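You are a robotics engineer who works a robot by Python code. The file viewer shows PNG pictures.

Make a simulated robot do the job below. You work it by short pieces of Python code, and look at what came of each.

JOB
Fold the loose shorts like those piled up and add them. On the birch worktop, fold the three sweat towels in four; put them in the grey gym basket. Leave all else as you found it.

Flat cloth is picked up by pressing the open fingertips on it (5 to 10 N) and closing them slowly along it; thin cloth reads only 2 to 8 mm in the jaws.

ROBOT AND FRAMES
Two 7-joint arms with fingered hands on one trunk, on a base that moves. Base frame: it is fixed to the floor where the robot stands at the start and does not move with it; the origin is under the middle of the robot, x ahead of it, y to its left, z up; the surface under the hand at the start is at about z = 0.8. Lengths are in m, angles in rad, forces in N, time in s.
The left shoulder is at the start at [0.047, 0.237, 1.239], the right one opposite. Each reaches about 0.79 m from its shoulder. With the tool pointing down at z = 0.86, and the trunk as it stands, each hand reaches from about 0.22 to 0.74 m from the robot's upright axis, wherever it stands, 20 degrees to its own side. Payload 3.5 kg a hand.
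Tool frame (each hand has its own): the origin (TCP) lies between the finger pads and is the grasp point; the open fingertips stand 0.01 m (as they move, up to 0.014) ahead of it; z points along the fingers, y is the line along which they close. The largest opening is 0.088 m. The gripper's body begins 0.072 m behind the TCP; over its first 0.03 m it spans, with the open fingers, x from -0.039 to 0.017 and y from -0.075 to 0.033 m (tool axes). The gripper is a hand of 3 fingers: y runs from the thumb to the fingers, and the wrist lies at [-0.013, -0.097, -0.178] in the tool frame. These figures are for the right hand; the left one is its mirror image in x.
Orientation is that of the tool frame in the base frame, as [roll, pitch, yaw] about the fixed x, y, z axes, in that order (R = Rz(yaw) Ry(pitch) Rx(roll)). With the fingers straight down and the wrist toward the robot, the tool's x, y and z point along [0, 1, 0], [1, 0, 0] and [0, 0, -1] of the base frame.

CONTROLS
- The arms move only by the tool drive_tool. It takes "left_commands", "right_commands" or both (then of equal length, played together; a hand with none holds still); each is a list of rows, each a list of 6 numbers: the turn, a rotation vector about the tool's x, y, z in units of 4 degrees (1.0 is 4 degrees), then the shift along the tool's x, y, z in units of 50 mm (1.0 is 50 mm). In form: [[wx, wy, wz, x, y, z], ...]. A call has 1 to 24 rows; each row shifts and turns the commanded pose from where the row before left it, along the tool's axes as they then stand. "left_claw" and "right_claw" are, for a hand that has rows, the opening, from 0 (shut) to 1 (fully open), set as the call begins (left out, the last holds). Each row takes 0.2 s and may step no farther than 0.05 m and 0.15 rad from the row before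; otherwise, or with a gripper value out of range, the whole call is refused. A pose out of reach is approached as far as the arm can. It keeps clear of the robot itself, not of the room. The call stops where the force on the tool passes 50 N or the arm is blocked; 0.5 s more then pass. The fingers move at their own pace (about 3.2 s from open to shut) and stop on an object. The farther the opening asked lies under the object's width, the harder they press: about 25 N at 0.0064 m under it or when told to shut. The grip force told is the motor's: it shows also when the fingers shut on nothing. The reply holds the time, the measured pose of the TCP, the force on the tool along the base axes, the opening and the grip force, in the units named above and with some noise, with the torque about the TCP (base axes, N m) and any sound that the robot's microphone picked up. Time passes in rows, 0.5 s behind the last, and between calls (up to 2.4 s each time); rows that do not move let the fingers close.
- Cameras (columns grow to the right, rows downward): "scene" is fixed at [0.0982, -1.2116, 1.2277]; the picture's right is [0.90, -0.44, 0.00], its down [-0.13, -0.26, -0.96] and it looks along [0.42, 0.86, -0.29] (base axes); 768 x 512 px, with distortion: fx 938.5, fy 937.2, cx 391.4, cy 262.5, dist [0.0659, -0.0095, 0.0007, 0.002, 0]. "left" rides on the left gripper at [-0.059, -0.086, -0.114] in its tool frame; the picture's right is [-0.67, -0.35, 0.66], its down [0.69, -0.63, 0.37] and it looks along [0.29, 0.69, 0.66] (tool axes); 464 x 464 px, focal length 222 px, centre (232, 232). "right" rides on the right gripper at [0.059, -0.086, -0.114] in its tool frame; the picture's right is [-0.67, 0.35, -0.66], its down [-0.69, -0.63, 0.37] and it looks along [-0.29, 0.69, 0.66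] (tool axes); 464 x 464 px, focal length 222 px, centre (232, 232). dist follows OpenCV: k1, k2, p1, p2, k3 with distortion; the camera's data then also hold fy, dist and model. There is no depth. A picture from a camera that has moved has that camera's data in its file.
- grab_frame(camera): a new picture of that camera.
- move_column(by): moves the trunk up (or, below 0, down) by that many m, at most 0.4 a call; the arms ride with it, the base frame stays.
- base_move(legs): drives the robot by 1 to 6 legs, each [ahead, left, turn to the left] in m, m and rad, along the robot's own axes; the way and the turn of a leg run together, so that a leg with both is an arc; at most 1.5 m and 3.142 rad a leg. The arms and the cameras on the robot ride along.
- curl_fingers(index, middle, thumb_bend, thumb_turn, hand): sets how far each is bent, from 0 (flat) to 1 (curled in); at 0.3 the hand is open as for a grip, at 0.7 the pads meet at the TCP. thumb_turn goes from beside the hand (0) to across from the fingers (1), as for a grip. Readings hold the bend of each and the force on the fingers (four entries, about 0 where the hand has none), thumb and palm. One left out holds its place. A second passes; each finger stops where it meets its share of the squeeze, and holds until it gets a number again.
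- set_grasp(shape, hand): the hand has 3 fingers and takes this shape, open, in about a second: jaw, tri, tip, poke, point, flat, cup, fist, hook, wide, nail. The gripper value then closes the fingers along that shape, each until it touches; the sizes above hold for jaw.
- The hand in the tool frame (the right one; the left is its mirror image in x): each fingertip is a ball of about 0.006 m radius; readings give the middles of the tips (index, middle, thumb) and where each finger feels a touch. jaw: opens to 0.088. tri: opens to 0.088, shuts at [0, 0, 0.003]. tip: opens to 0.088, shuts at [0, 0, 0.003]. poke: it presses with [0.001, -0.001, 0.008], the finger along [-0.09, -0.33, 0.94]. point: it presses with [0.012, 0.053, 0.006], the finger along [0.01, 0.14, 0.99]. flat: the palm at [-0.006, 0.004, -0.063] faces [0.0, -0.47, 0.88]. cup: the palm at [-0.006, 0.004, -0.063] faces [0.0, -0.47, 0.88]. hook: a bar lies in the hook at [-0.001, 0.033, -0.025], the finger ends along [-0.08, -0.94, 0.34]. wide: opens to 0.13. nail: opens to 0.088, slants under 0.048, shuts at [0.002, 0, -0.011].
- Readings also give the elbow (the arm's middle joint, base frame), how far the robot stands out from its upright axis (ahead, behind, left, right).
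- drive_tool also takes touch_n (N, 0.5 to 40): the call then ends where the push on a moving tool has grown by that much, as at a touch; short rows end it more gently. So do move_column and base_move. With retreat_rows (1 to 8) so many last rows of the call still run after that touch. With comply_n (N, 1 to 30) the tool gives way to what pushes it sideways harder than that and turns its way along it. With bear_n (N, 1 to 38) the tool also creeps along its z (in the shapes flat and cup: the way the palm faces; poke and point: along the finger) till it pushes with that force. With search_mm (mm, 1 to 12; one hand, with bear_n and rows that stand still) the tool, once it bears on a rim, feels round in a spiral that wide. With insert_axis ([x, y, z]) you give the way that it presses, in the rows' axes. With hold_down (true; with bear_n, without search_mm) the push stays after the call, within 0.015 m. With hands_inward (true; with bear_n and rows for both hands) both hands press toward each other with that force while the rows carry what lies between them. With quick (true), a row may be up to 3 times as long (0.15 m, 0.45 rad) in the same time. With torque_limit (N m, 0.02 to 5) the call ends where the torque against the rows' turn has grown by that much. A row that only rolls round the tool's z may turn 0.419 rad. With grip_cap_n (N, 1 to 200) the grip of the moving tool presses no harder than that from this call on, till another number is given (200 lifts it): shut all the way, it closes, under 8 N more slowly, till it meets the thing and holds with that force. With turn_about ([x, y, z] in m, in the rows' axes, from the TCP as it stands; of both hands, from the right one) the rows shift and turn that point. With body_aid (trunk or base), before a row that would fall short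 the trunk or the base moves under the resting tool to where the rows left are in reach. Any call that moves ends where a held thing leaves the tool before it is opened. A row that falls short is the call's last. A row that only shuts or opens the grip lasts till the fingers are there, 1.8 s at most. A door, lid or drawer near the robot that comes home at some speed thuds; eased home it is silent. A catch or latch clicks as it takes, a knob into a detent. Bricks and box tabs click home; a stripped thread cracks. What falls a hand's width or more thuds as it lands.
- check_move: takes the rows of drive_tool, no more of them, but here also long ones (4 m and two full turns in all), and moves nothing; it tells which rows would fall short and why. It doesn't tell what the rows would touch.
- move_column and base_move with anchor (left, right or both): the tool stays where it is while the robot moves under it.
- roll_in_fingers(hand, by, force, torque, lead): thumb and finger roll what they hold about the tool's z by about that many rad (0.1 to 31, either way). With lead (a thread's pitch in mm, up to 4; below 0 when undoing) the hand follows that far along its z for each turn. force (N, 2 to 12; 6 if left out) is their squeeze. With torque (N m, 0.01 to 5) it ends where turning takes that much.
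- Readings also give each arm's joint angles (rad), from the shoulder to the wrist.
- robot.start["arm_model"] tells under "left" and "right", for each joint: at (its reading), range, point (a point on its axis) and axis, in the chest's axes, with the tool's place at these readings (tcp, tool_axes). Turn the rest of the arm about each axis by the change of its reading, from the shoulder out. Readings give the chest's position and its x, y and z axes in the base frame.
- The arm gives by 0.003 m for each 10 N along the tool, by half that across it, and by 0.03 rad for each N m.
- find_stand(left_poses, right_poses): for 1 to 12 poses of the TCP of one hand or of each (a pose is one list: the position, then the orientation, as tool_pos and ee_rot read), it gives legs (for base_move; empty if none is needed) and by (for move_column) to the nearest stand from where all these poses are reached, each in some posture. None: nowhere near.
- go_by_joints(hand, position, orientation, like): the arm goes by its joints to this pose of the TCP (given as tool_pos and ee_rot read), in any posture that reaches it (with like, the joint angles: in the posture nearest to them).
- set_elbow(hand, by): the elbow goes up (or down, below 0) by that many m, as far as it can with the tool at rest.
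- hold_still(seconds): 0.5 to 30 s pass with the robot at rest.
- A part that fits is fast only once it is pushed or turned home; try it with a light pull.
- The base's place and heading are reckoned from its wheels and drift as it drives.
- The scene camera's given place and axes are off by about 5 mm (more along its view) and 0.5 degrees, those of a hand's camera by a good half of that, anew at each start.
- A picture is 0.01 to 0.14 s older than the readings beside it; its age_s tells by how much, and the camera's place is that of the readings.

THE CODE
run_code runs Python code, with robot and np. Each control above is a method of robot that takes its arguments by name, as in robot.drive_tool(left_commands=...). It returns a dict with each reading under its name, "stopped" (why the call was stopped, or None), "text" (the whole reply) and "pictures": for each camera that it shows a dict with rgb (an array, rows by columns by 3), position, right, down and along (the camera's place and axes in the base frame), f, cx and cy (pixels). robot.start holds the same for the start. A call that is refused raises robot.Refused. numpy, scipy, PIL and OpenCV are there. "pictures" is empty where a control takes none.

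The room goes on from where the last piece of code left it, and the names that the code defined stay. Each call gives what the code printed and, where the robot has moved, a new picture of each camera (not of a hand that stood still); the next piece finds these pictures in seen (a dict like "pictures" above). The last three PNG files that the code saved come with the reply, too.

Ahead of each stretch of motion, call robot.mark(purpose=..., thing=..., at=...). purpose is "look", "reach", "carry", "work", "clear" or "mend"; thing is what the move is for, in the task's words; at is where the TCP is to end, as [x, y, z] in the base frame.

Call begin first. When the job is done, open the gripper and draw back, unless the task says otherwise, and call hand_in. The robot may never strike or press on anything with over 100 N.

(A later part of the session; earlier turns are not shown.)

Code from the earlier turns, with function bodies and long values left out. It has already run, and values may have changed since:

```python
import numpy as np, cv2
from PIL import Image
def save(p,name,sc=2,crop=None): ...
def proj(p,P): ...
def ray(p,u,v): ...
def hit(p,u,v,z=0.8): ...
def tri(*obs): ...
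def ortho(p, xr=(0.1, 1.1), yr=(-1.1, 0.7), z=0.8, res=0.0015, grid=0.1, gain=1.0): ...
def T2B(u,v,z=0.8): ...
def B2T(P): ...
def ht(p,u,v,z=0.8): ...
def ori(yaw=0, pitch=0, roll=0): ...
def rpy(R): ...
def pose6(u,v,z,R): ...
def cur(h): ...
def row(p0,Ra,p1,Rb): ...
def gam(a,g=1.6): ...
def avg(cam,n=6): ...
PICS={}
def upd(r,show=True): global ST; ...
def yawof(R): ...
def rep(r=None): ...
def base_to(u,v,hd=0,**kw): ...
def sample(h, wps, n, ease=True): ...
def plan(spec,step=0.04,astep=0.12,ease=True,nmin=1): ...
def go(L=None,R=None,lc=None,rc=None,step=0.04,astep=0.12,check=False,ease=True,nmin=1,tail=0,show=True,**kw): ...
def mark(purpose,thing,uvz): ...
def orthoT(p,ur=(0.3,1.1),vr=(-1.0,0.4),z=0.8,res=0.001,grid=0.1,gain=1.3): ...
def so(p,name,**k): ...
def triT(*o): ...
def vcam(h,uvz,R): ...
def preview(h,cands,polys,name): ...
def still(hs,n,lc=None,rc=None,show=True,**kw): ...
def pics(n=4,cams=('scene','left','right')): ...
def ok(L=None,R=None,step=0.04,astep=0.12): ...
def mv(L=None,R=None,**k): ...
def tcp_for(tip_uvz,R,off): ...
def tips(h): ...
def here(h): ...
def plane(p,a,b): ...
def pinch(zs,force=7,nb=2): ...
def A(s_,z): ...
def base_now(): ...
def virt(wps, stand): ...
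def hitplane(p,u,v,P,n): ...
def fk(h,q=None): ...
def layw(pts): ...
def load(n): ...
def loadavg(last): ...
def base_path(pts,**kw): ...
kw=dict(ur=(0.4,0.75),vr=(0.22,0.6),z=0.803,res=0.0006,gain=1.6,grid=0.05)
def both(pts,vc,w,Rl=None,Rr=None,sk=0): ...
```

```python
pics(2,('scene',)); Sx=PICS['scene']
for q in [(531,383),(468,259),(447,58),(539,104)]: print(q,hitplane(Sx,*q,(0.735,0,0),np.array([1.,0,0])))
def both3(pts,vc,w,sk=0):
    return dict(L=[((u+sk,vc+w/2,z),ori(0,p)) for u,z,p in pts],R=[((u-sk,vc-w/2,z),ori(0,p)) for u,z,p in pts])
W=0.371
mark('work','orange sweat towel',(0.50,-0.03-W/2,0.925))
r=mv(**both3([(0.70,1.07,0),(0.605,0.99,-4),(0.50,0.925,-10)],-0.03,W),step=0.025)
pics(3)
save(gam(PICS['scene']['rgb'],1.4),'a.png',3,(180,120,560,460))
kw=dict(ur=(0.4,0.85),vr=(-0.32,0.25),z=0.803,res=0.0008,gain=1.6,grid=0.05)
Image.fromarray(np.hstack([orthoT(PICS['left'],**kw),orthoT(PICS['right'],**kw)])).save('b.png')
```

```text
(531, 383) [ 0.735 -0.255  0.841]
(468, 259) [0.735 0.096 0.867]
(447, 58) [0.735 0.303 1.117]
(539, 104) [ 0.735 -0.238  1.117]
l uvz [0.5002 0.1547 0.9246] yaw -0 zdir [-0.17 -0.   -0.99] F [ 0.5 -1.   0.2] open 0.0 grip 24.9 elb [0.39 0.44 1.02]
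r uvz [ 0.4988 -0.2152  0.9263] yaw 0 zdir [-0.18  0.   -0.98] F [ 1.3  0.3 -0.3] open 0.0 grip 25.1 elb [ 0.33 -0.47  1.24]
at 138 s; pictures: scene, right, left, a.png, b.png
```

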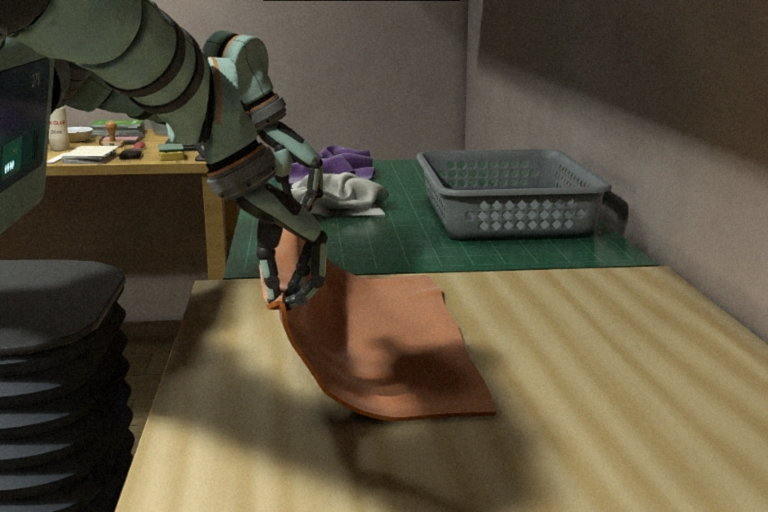

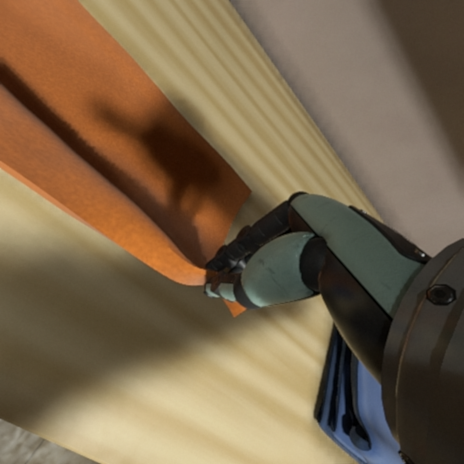

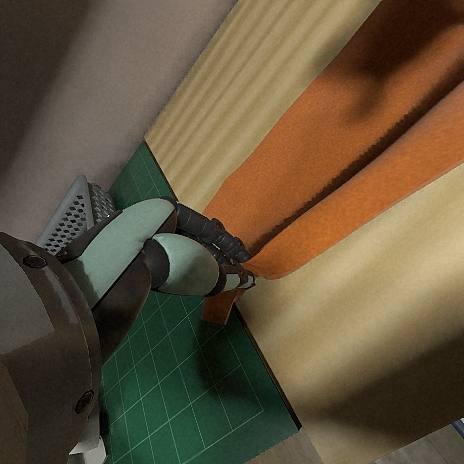

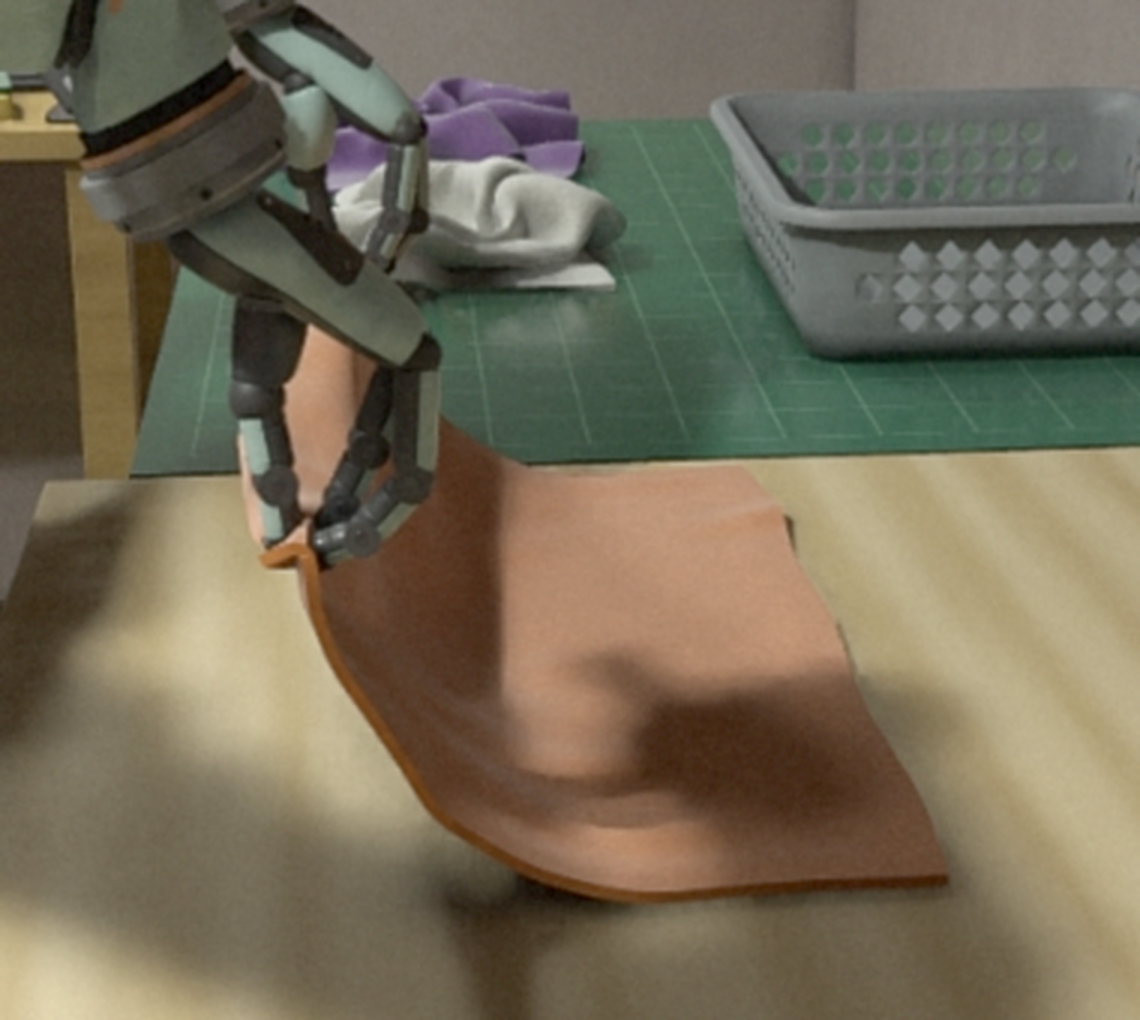

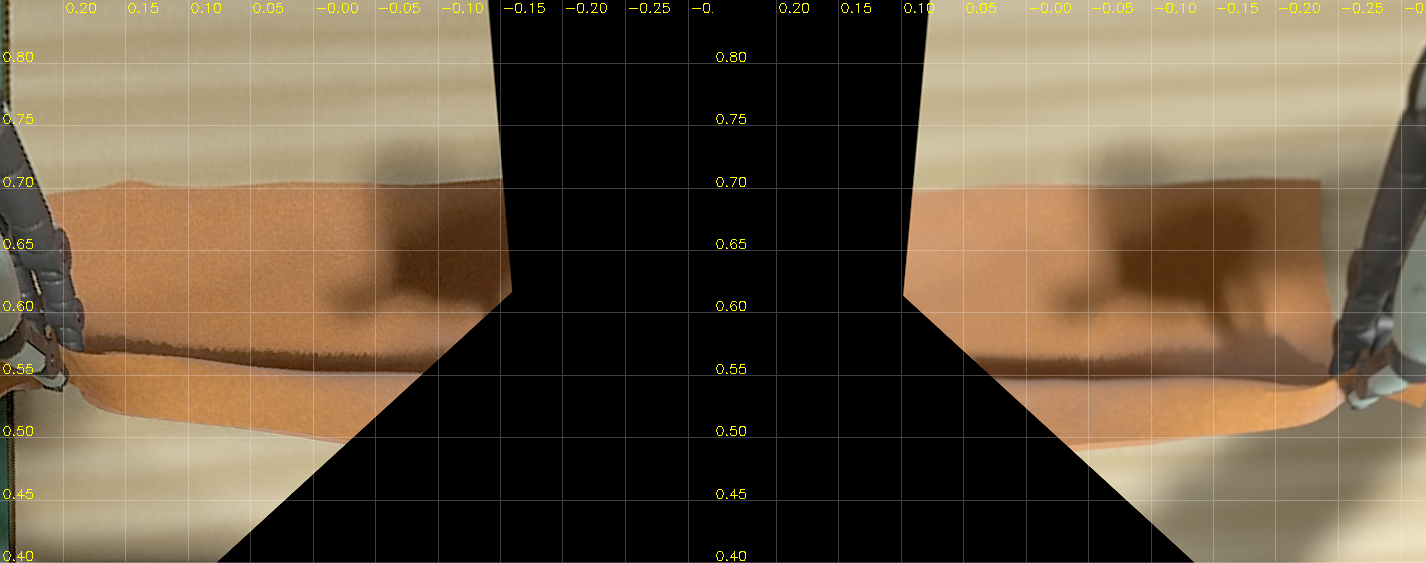

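```python
Sx=PICS['scene']; print(ht(Sx,428,276,0.804),ht(Sx,495,412,0.804))
mark('work','orange sweat towel',(0.672,-0.03-W/2,0.838))
r=mv(**both3([(0.55,0.915,-15),(0.615,0.89,-25),(0.668,0.838,-35)],-0.028,W,sk=-0.005),step=0.02)
pics(3)
save(gam(PICS['scene']['rgb'],1.4),'a.png',4,(280,200,560,460))
kw=dict(ur=(0.45,0.85),vr=(-0.32,0.28),z=0.806,res=0.0008,gain=1.6,grid=0.05)
Image.fromarray(np.hstack([orthoT(PICS['left'],**kw),orthoT(PICS['right'],**kw)])).save('b.png')
```

```text
[0.699 0.223 0.804] [ 0.702 -0.242  0.804]
l uvz [0.6636 0.1581 0.837 ] yaw -0 zdir [-0.58  0.   -0.81] F [-0.5 -0.1  1.5] open 0.0 grip 24.7 elb [0.44 0.32 0.99]
r uvz [ 0.6731 -0.2131  0.8374] yaw 0 zdir [-0.57  0.   -0.82] F [ 2.  -1.2  1.3] open 0.0 grip 25.2 elb [ 0.46 -0.35  1.15]
at 141 s; pictures: scene, right, left, a.png, b.png
```

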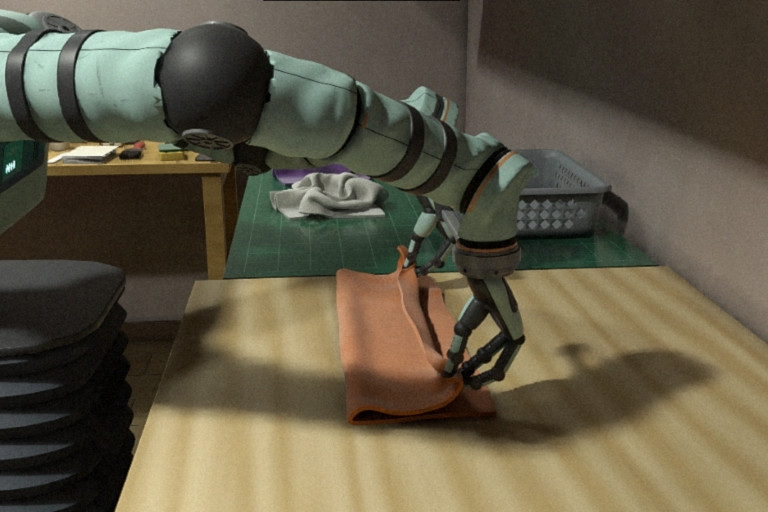

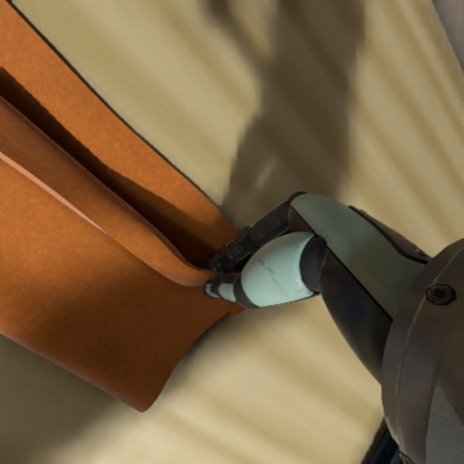

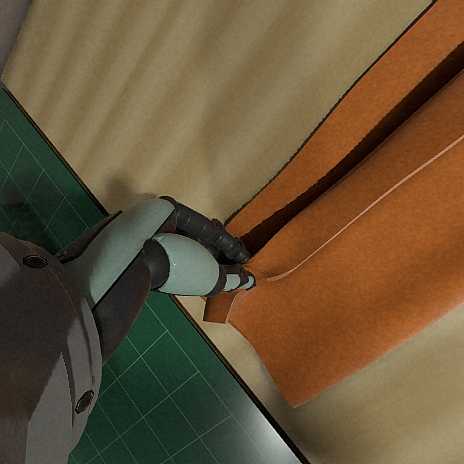

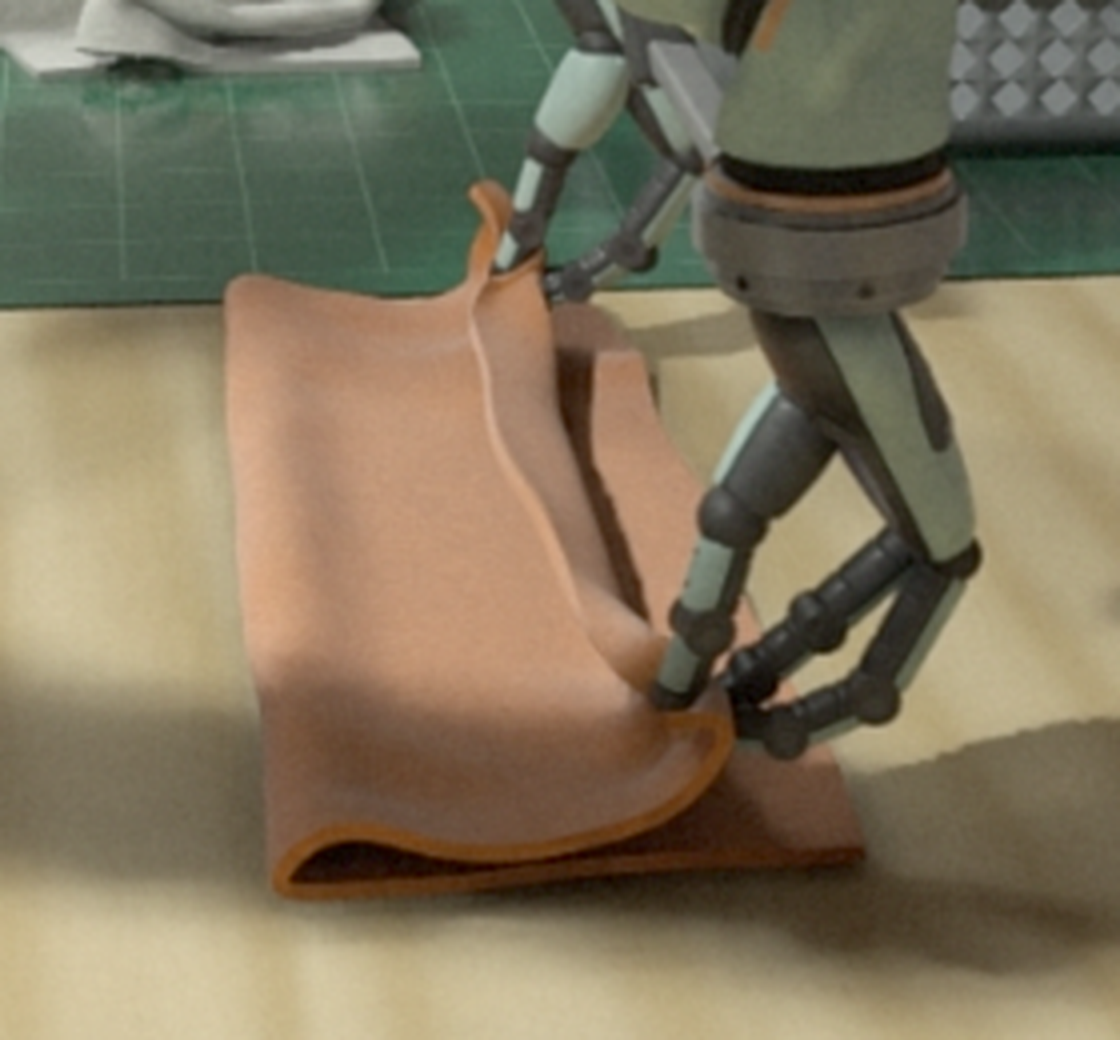

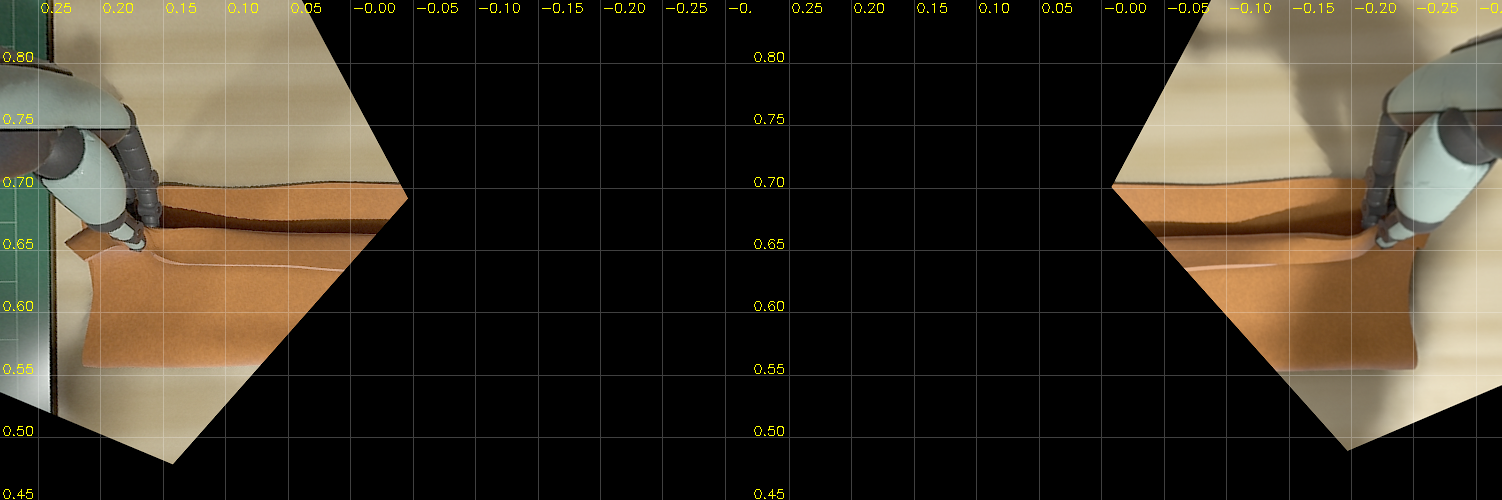

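```python
def release_fold(vc,w,u,z,sk,pit=-35,claw=0.5):
    a=both3([(u+0.002,z+0.001,pit),(u+0.012,z+0.008,pit+3),(u+0.035,z+0.035,pit+12),(u+0.04,z+0.09,pit+25)],vc,w,sk=sk)
    return mv(**a,step=0.008,astep=0.05,lc=claw,rc=claw)
mark('clear','orange sweat towel',(0.71,-0.21,0.93))
r=release_fold(-0.028,W,0.668,0.838,-0.005)
pics(3)
save(gam(PICS['scene']['rgb'],1.4),'a.png',4,(280,200,560,460))
Image.fromarray(np.hstack([orthoT(PICS['left'],**kw),orthoT(PICS['right'],**kw)])).save('b.png')
```

```text
l uvz [0.7022 0.1571 0.9289] yaw -0 zdir [-0.17 -0.   -0.99] F [0.8 0.  1.7] open 0.0439 grip 0.1 elb [0.44 0.35 1.01]
r uvz [ 0.7133 -0.2135  0.928 ] yaw 0 zdir [-0.17 -0.01 -0.98] F [ 1.1 -1.   0.5] open 0.0432 grip 0.1 elb [ 0.43 -0.39  1.21]
at 144 s; pictures: scene, right, left, a.png, b.png
```

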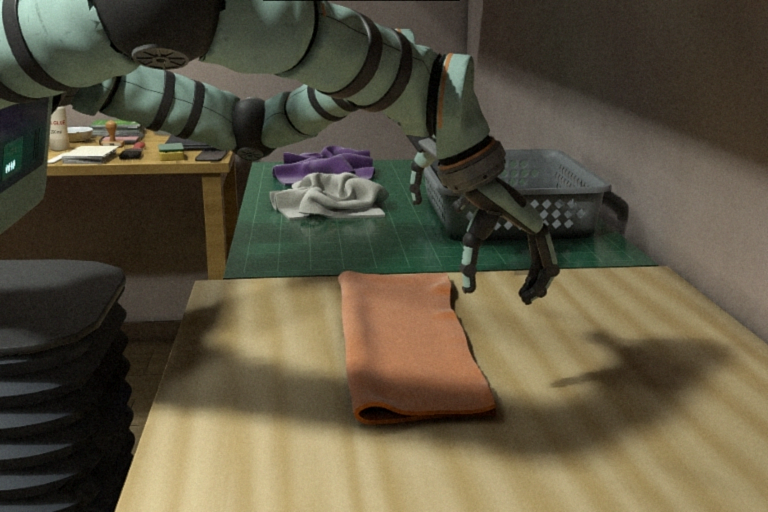

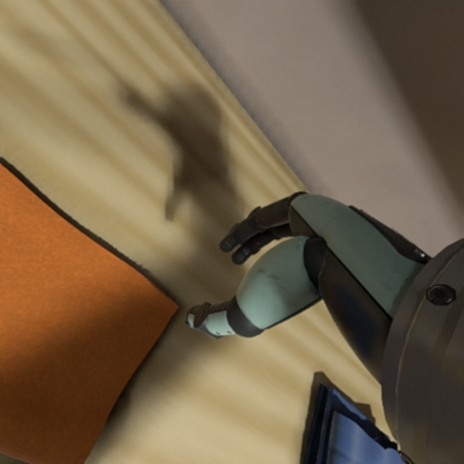

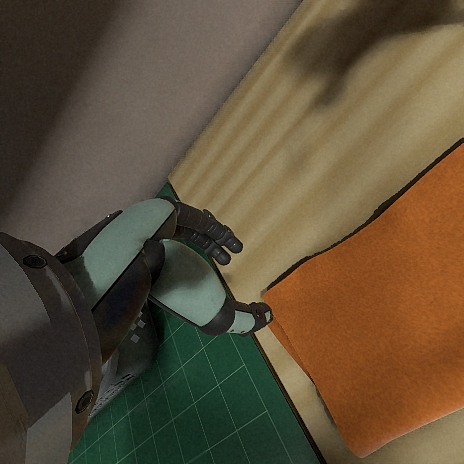

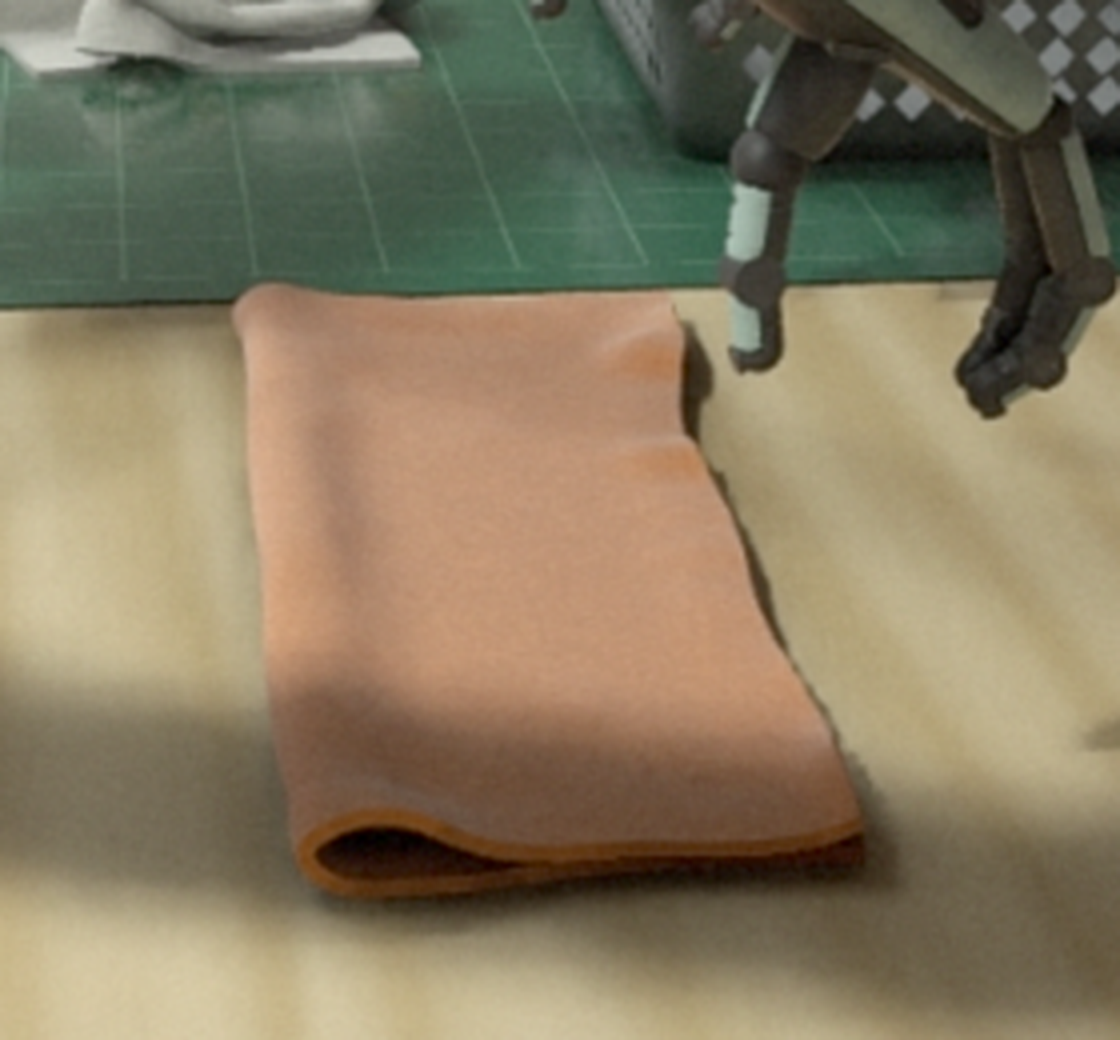

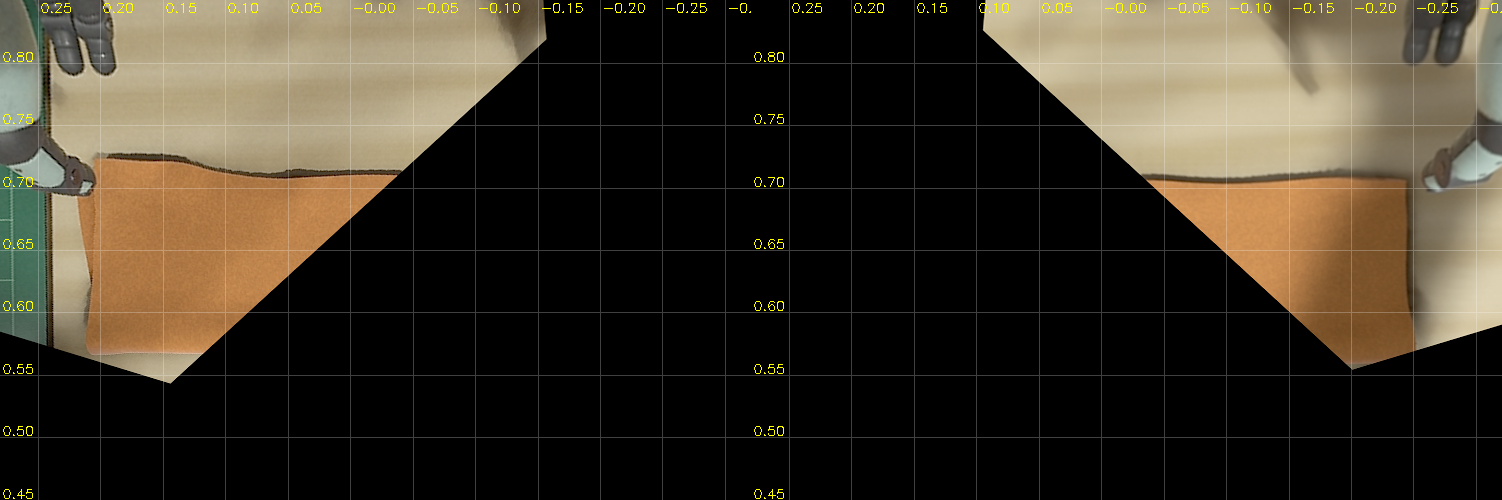

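```python
mark('reach','orange sweat towel',(0.638,-0.222,0.815))
Rg=ori(90,5)
r=mv(L=[((0.64,0.2,0.97),ori(-8,-4)),((0.55,0.26,1.0),ori(-15))],R=[((0.675,-0.225,0.915),ori(48,-2)),((0.638,-0.222,0.85),Rg)],rc=0.5)
pics(2,('right',))
so(PICS['right'],'b.png',ur=(0.5,0.8),vr=(-0.32,0.0),z=0.806,res=0.0006,gain=1.6,grid=0.05)
print(tips('right'))
pinch({'right':(0.638,-0.222,0.8145)})
pics(2,('scene','right'))
save(gam(PICS['scene']['rgb'],1.4),'a.png',5,(320,320,540,460))
```

```text
l uvz [0.5494 0.2597 1.0004] yaw -15 zdir [-0.  0. -1.] F [-0.2  0.8  1.2] open 0.0439 grip 0.0 elb [0.32 0.49 1.01]
r uvz [ 0.6376 -0.2215  0.85  ] yaw 90 zdir [ 0.    0.09 -1.  ] F [ 1.3 -0.3  0.7] open 0.0432 grip 0.1 elb [ 0.39 -0.45  1.09]
[[ 0.633  -0.1931  0.8494]
 [ 0.6468 -0.1938  0.8502]
 [ 0.6377 -0.2504  0.8445]]
fz [1.2] [np.float64(0.8148)]
fz [6.2] [np.float64(0.8129)]
l uvz [0.549  0.2602 1.0003] yaw -15 zdir [-0.  0. -1.] F [0.6 1.2 1.7] open 0.0439 grip 0.0 elb [0.32 0.49 1.01]
r uvz [ 0.6377 -0.2208  0.8138] yaw 90 zdir [ 0.    0.09 -1.  ] F [ 1.9 -0.3  6.6] open 0.0058 grip 25.3 elb [ 0.39 -0.44  1.07]
t 152.8
at 153 s; pictures: scene, right, left, b.png, a.png
```

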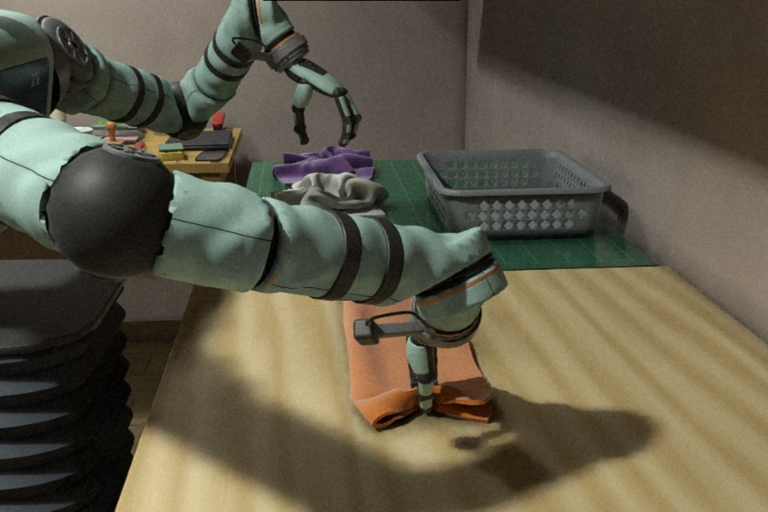

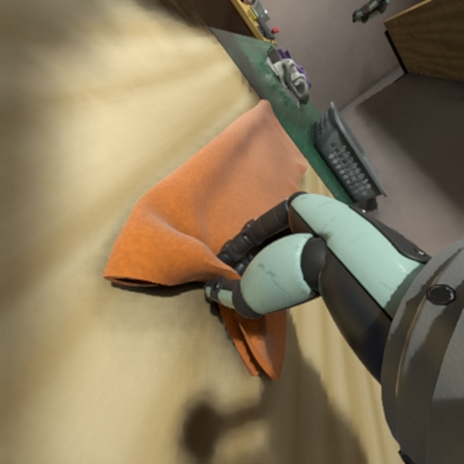

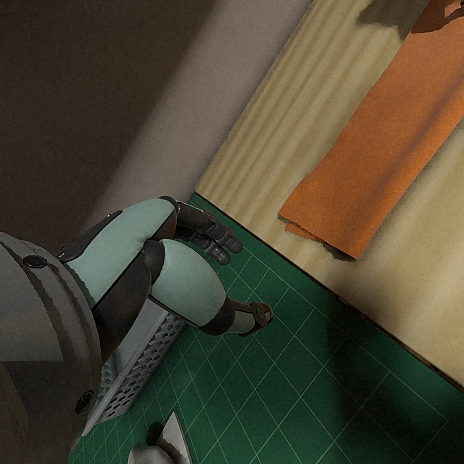

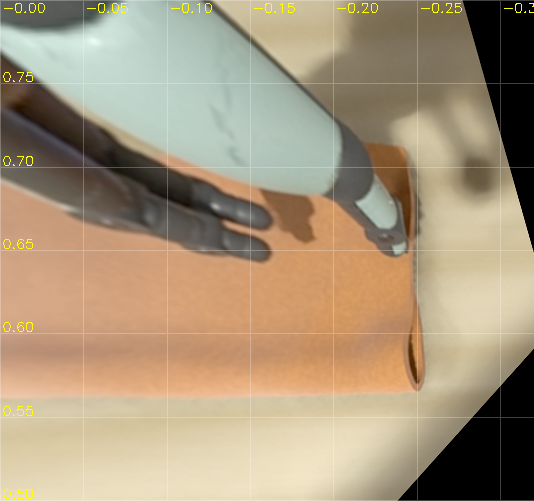

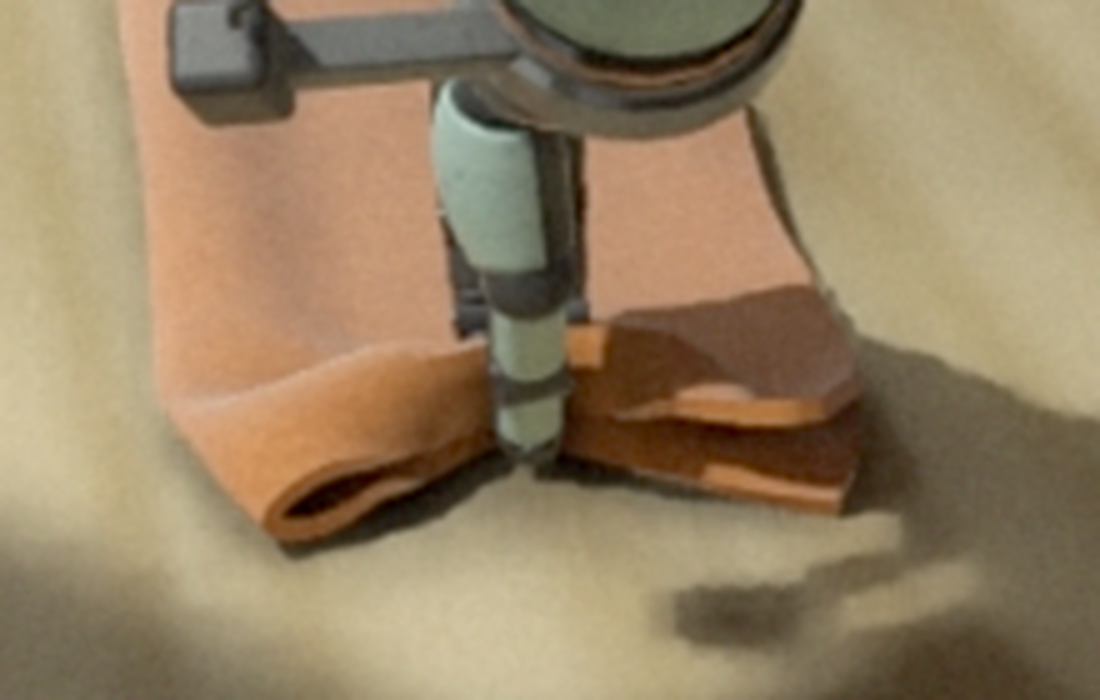

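```python
Lx=avg('left',3)
print('left end',ht(Lx,279,213,0.809),ht(Lx,357,260,0.812),ht(Lx,285,226,0.803))
e=ht(Lx,279,213,0.809); Vend=(ht(Lx,357,260,0.812)[1]+ht(Lx,285,226,0.803)[1])/2; print(Vend)
mark('work','orange sweat towel',(0.64,Vend-0.045,0.845))
r=mv(R=[((0.638,-0.205,0.865),ori(90,0)),((0.638,-0.155,0.94),ori(90,-8)),((0.638,-0.11,0.97),ori(90,-14))],step=0.025)
r=base_path([(0.10,0.14,0)])
pics(3)
save(gam(PICS['scene']['rgb'],1.4),'a.png',4,(280,120,560,400))
```

```text
left end [0.719 0.188 0.809] [0.564 0.193 0.812] [0.696 0.202 0.803]
0.1975
l uvz [0.5493 0.26   1.0002] yaw -15 zdir [-0.  0. -1.] F [-0.7  1.   1.2] open 0.0439 grip 0.1 elb [0.32 0.49 1.01]
r uvz [ 0.639  -0.1098  0.9668] yaw 90 zdir [-0.   -0.25 -0.97] F [ 1.6 -1.5  0.8] open 0.0038 grip 25.0 elb [ 0.45 -0.36  1.18]
l uvz [0.5546 0.3985 0.9997] yaw -15 zdir [-0. -0. -1.] F [0.5 0.7 0.7] open 0.0439 grip 0.0 elb [0.32 0.62 1.01]
r uvz [0.6454 0.0287 0.9669] yaw 90 zdir [ 0.   -0.25 -0.97] F [ 0.8 -0.8  1.1] open 0.0038 grip 24.7 elb [ 0.45 -0.23  1.18]
base [ 0.102  0.139 -0.054]
at 158 s; pictures: scene, right, left, a.png
```

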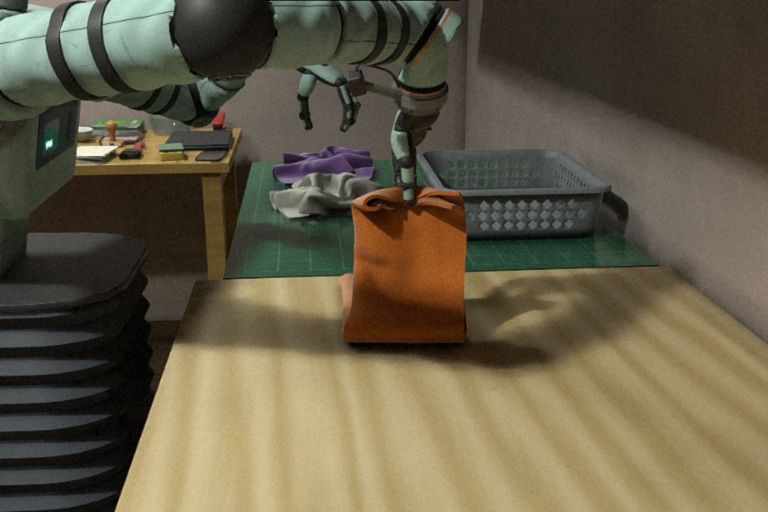

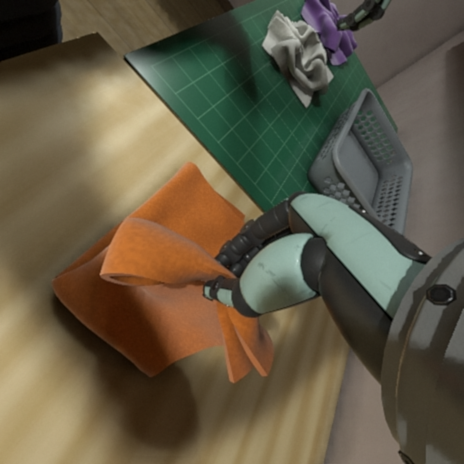

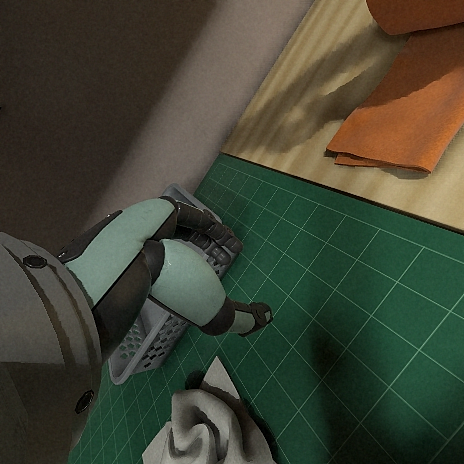

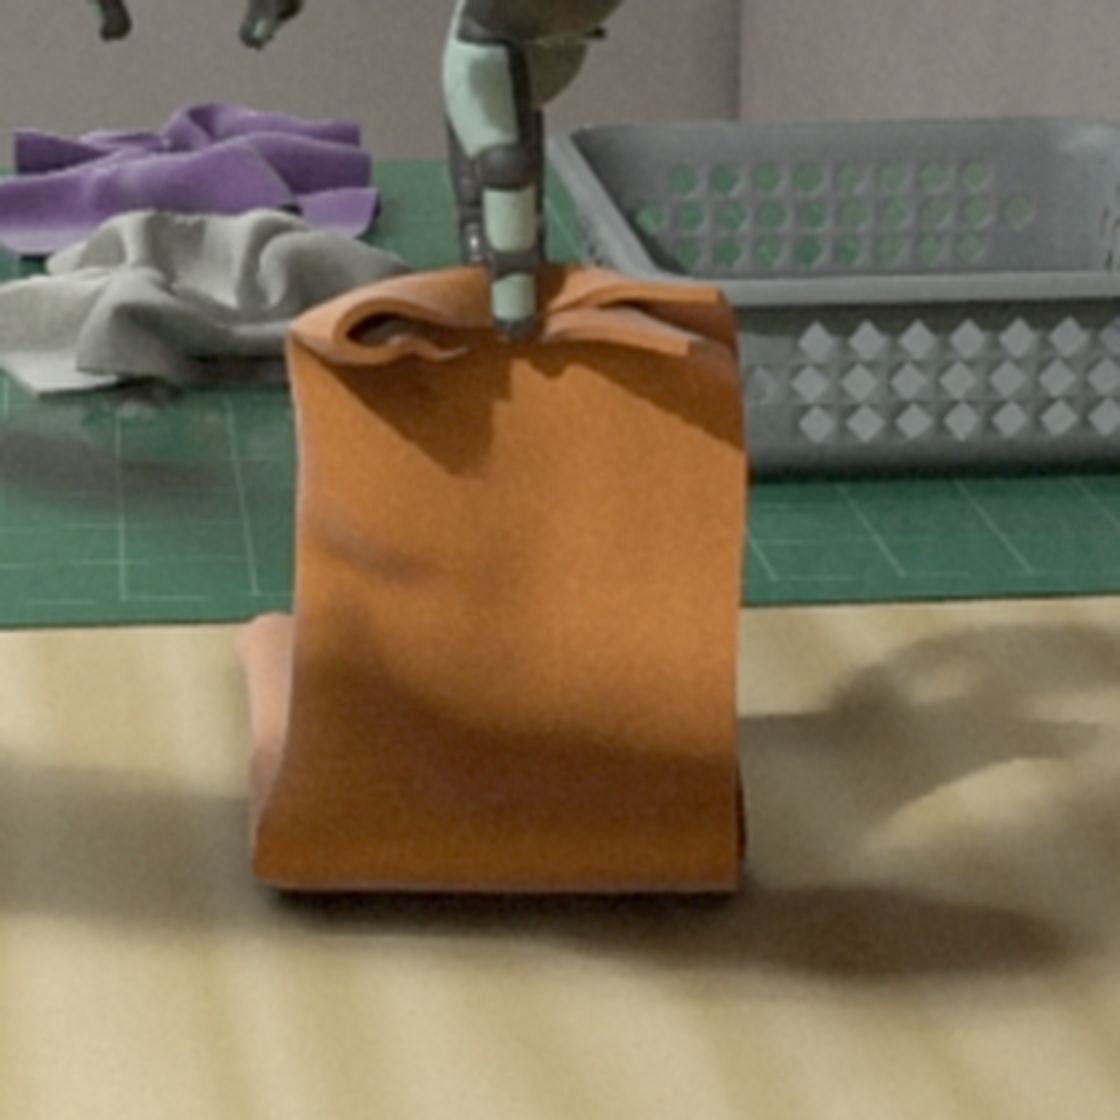

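```python
Lx=PICS['left']
print('left end',ht(Lx,327,150,0.809),ht(Lx,431,171,0.812),ht(Lx,335,163,0.803))
r=mv(R=[((0.643,0.10,0.925),ori(90,-24)),((0.641,0.150,0.85),ori(90,-35))],step=0.02)
pics(3)
save(gam(PICS['scene']['rgb'],1.4),'a.png',5,(300,200,520,380))
save(gam(PICS['left']['rgb'],1.8),'b.png',5,(290,20,464,200))
so(PICS['right'],'c.png',ur=(0.5,0.8),vr=(-0.08,0.26),z=0.812,res=0.0006,gain=1.6,grid=0.05)
```

```text
left end [0.717 0.192 0.809] [0.564 0.195 0.812] [0.692 0.208 0.803]
l uvz [0.5546 0.3969 1.0001] yaw -15 zdir [ 0. -0. -1.] F [1.9 1.4 0.7] open 0.0439 grip 0.0 elb [0.32 0.62 1.02]
r uvz [0.6412 0.1485 0.8495] yaw 90 zdir [-0.   -0.57 -0.82] F [ 1.3 -1.5  0.9] open 0.0019 grip 25.0 elb [ 0.48 -0.05  1.13]
at 160 s; pictures: scene, right, a.png, b.png, c.png
```

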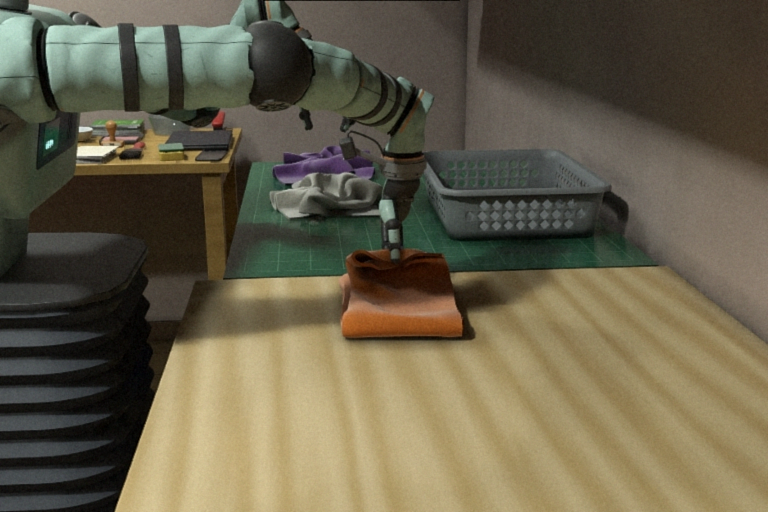

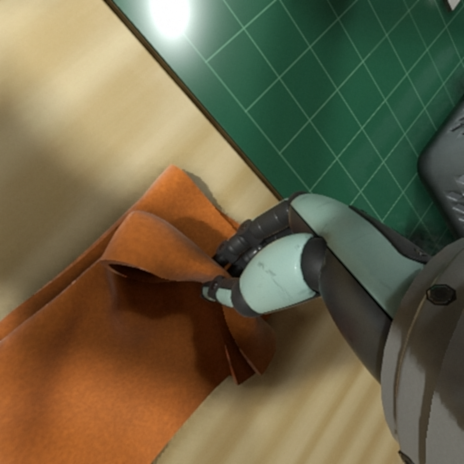

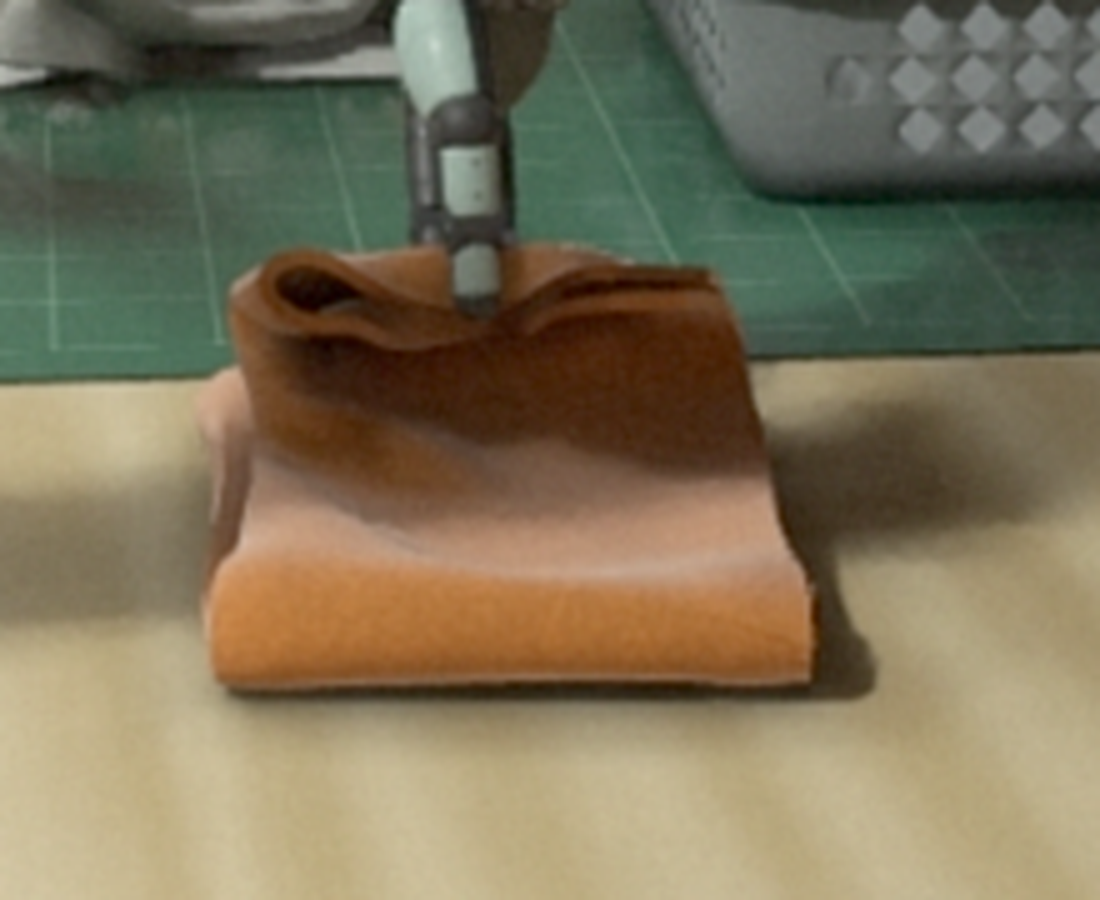

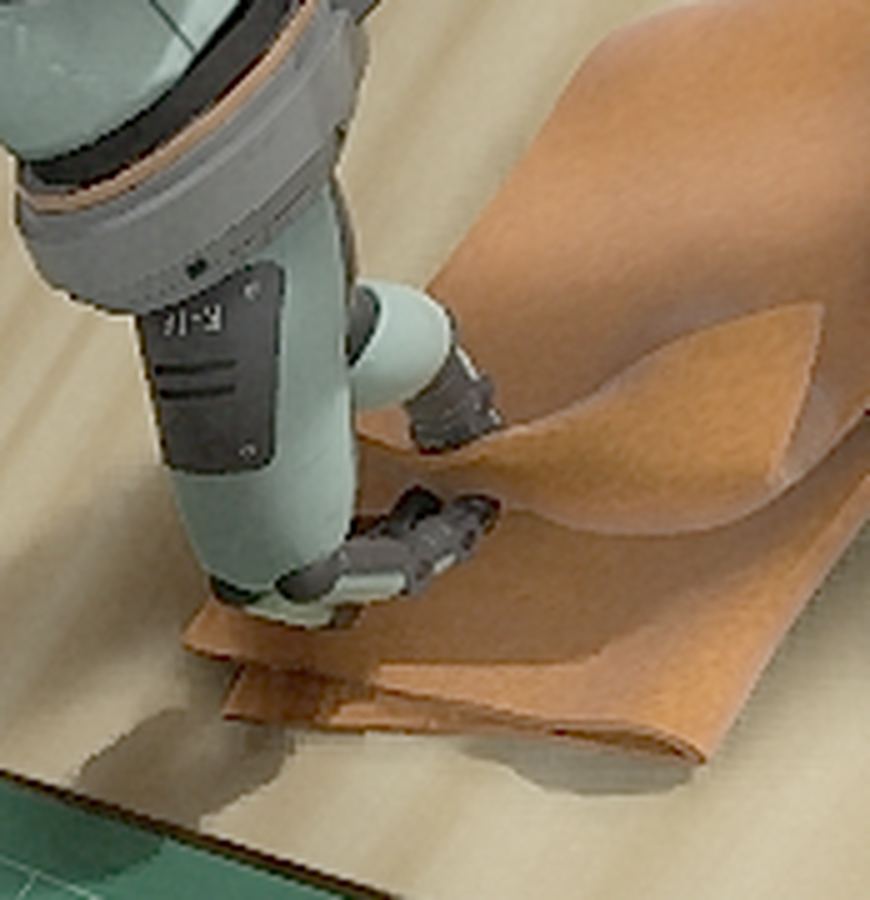

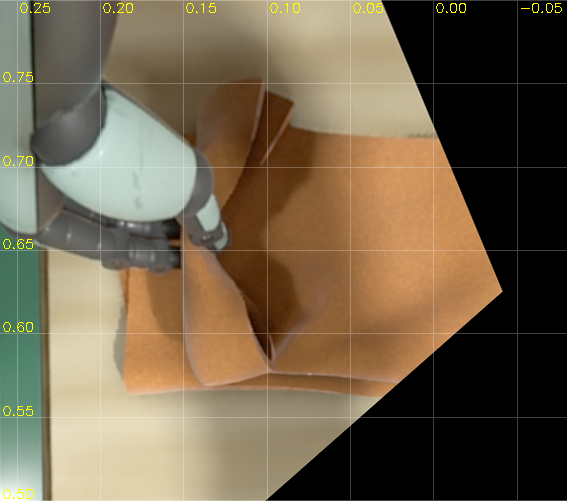

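```python
print('fold',ht(PICS['scene'],402,329,0.815))
def release_end(u,v,z,pit=-35,claw=0.5):
    return mv(R=[((u,v+0.002,z+0.001),ori(90,pit)),((u,v+0.012,z+0.008),ori(90,pit+3)),((u,v+0.035,z+0.035),ori(88,pit+12)),((u-0.01,v+0.035,z+0.10),ori(80,pit+28))],step=0.008,astep=0.05,rc=claw)
mark('clear','orange sweat towel',(0.625,0.18,0.95))
r=release_end(0.636,0.146,0.848)
pics(3)
save(gam(PICS['scene']['rgb'],1.4),'a.png',5,(300,200,520,380))
save(gam(PICS['left']['rgb'],1.8),'b.png',5,(290,20,464,200))
so(PICS['left'],'c.png',ur=(0.5,0.8),vr=(-0.1,0.26),z=0.815,res=0.0006,gain=1.6,grid=0.05)
```

```text
fold [ 0.632 -0.024  0.815]
l uvz [0.5546 0.3968 1.    ] yaw -15 zdir [ 0. -0. -1.] F [2.1 1.7 0.7] open 0.0439 grip 0.1 elb [0.32 0.62 1.01]
r uvz [0.6259 0.1814 0.9483] yaw 80 zdir [-0.02 -0.12 -0.99] F [ 0.4 -0.3 -0.8] open 0.0444 grip 0.1 elb [ 0.48 -0.14  1.18]
at 164 s; pictures: scene, right, a.png, b.png, c.png
```

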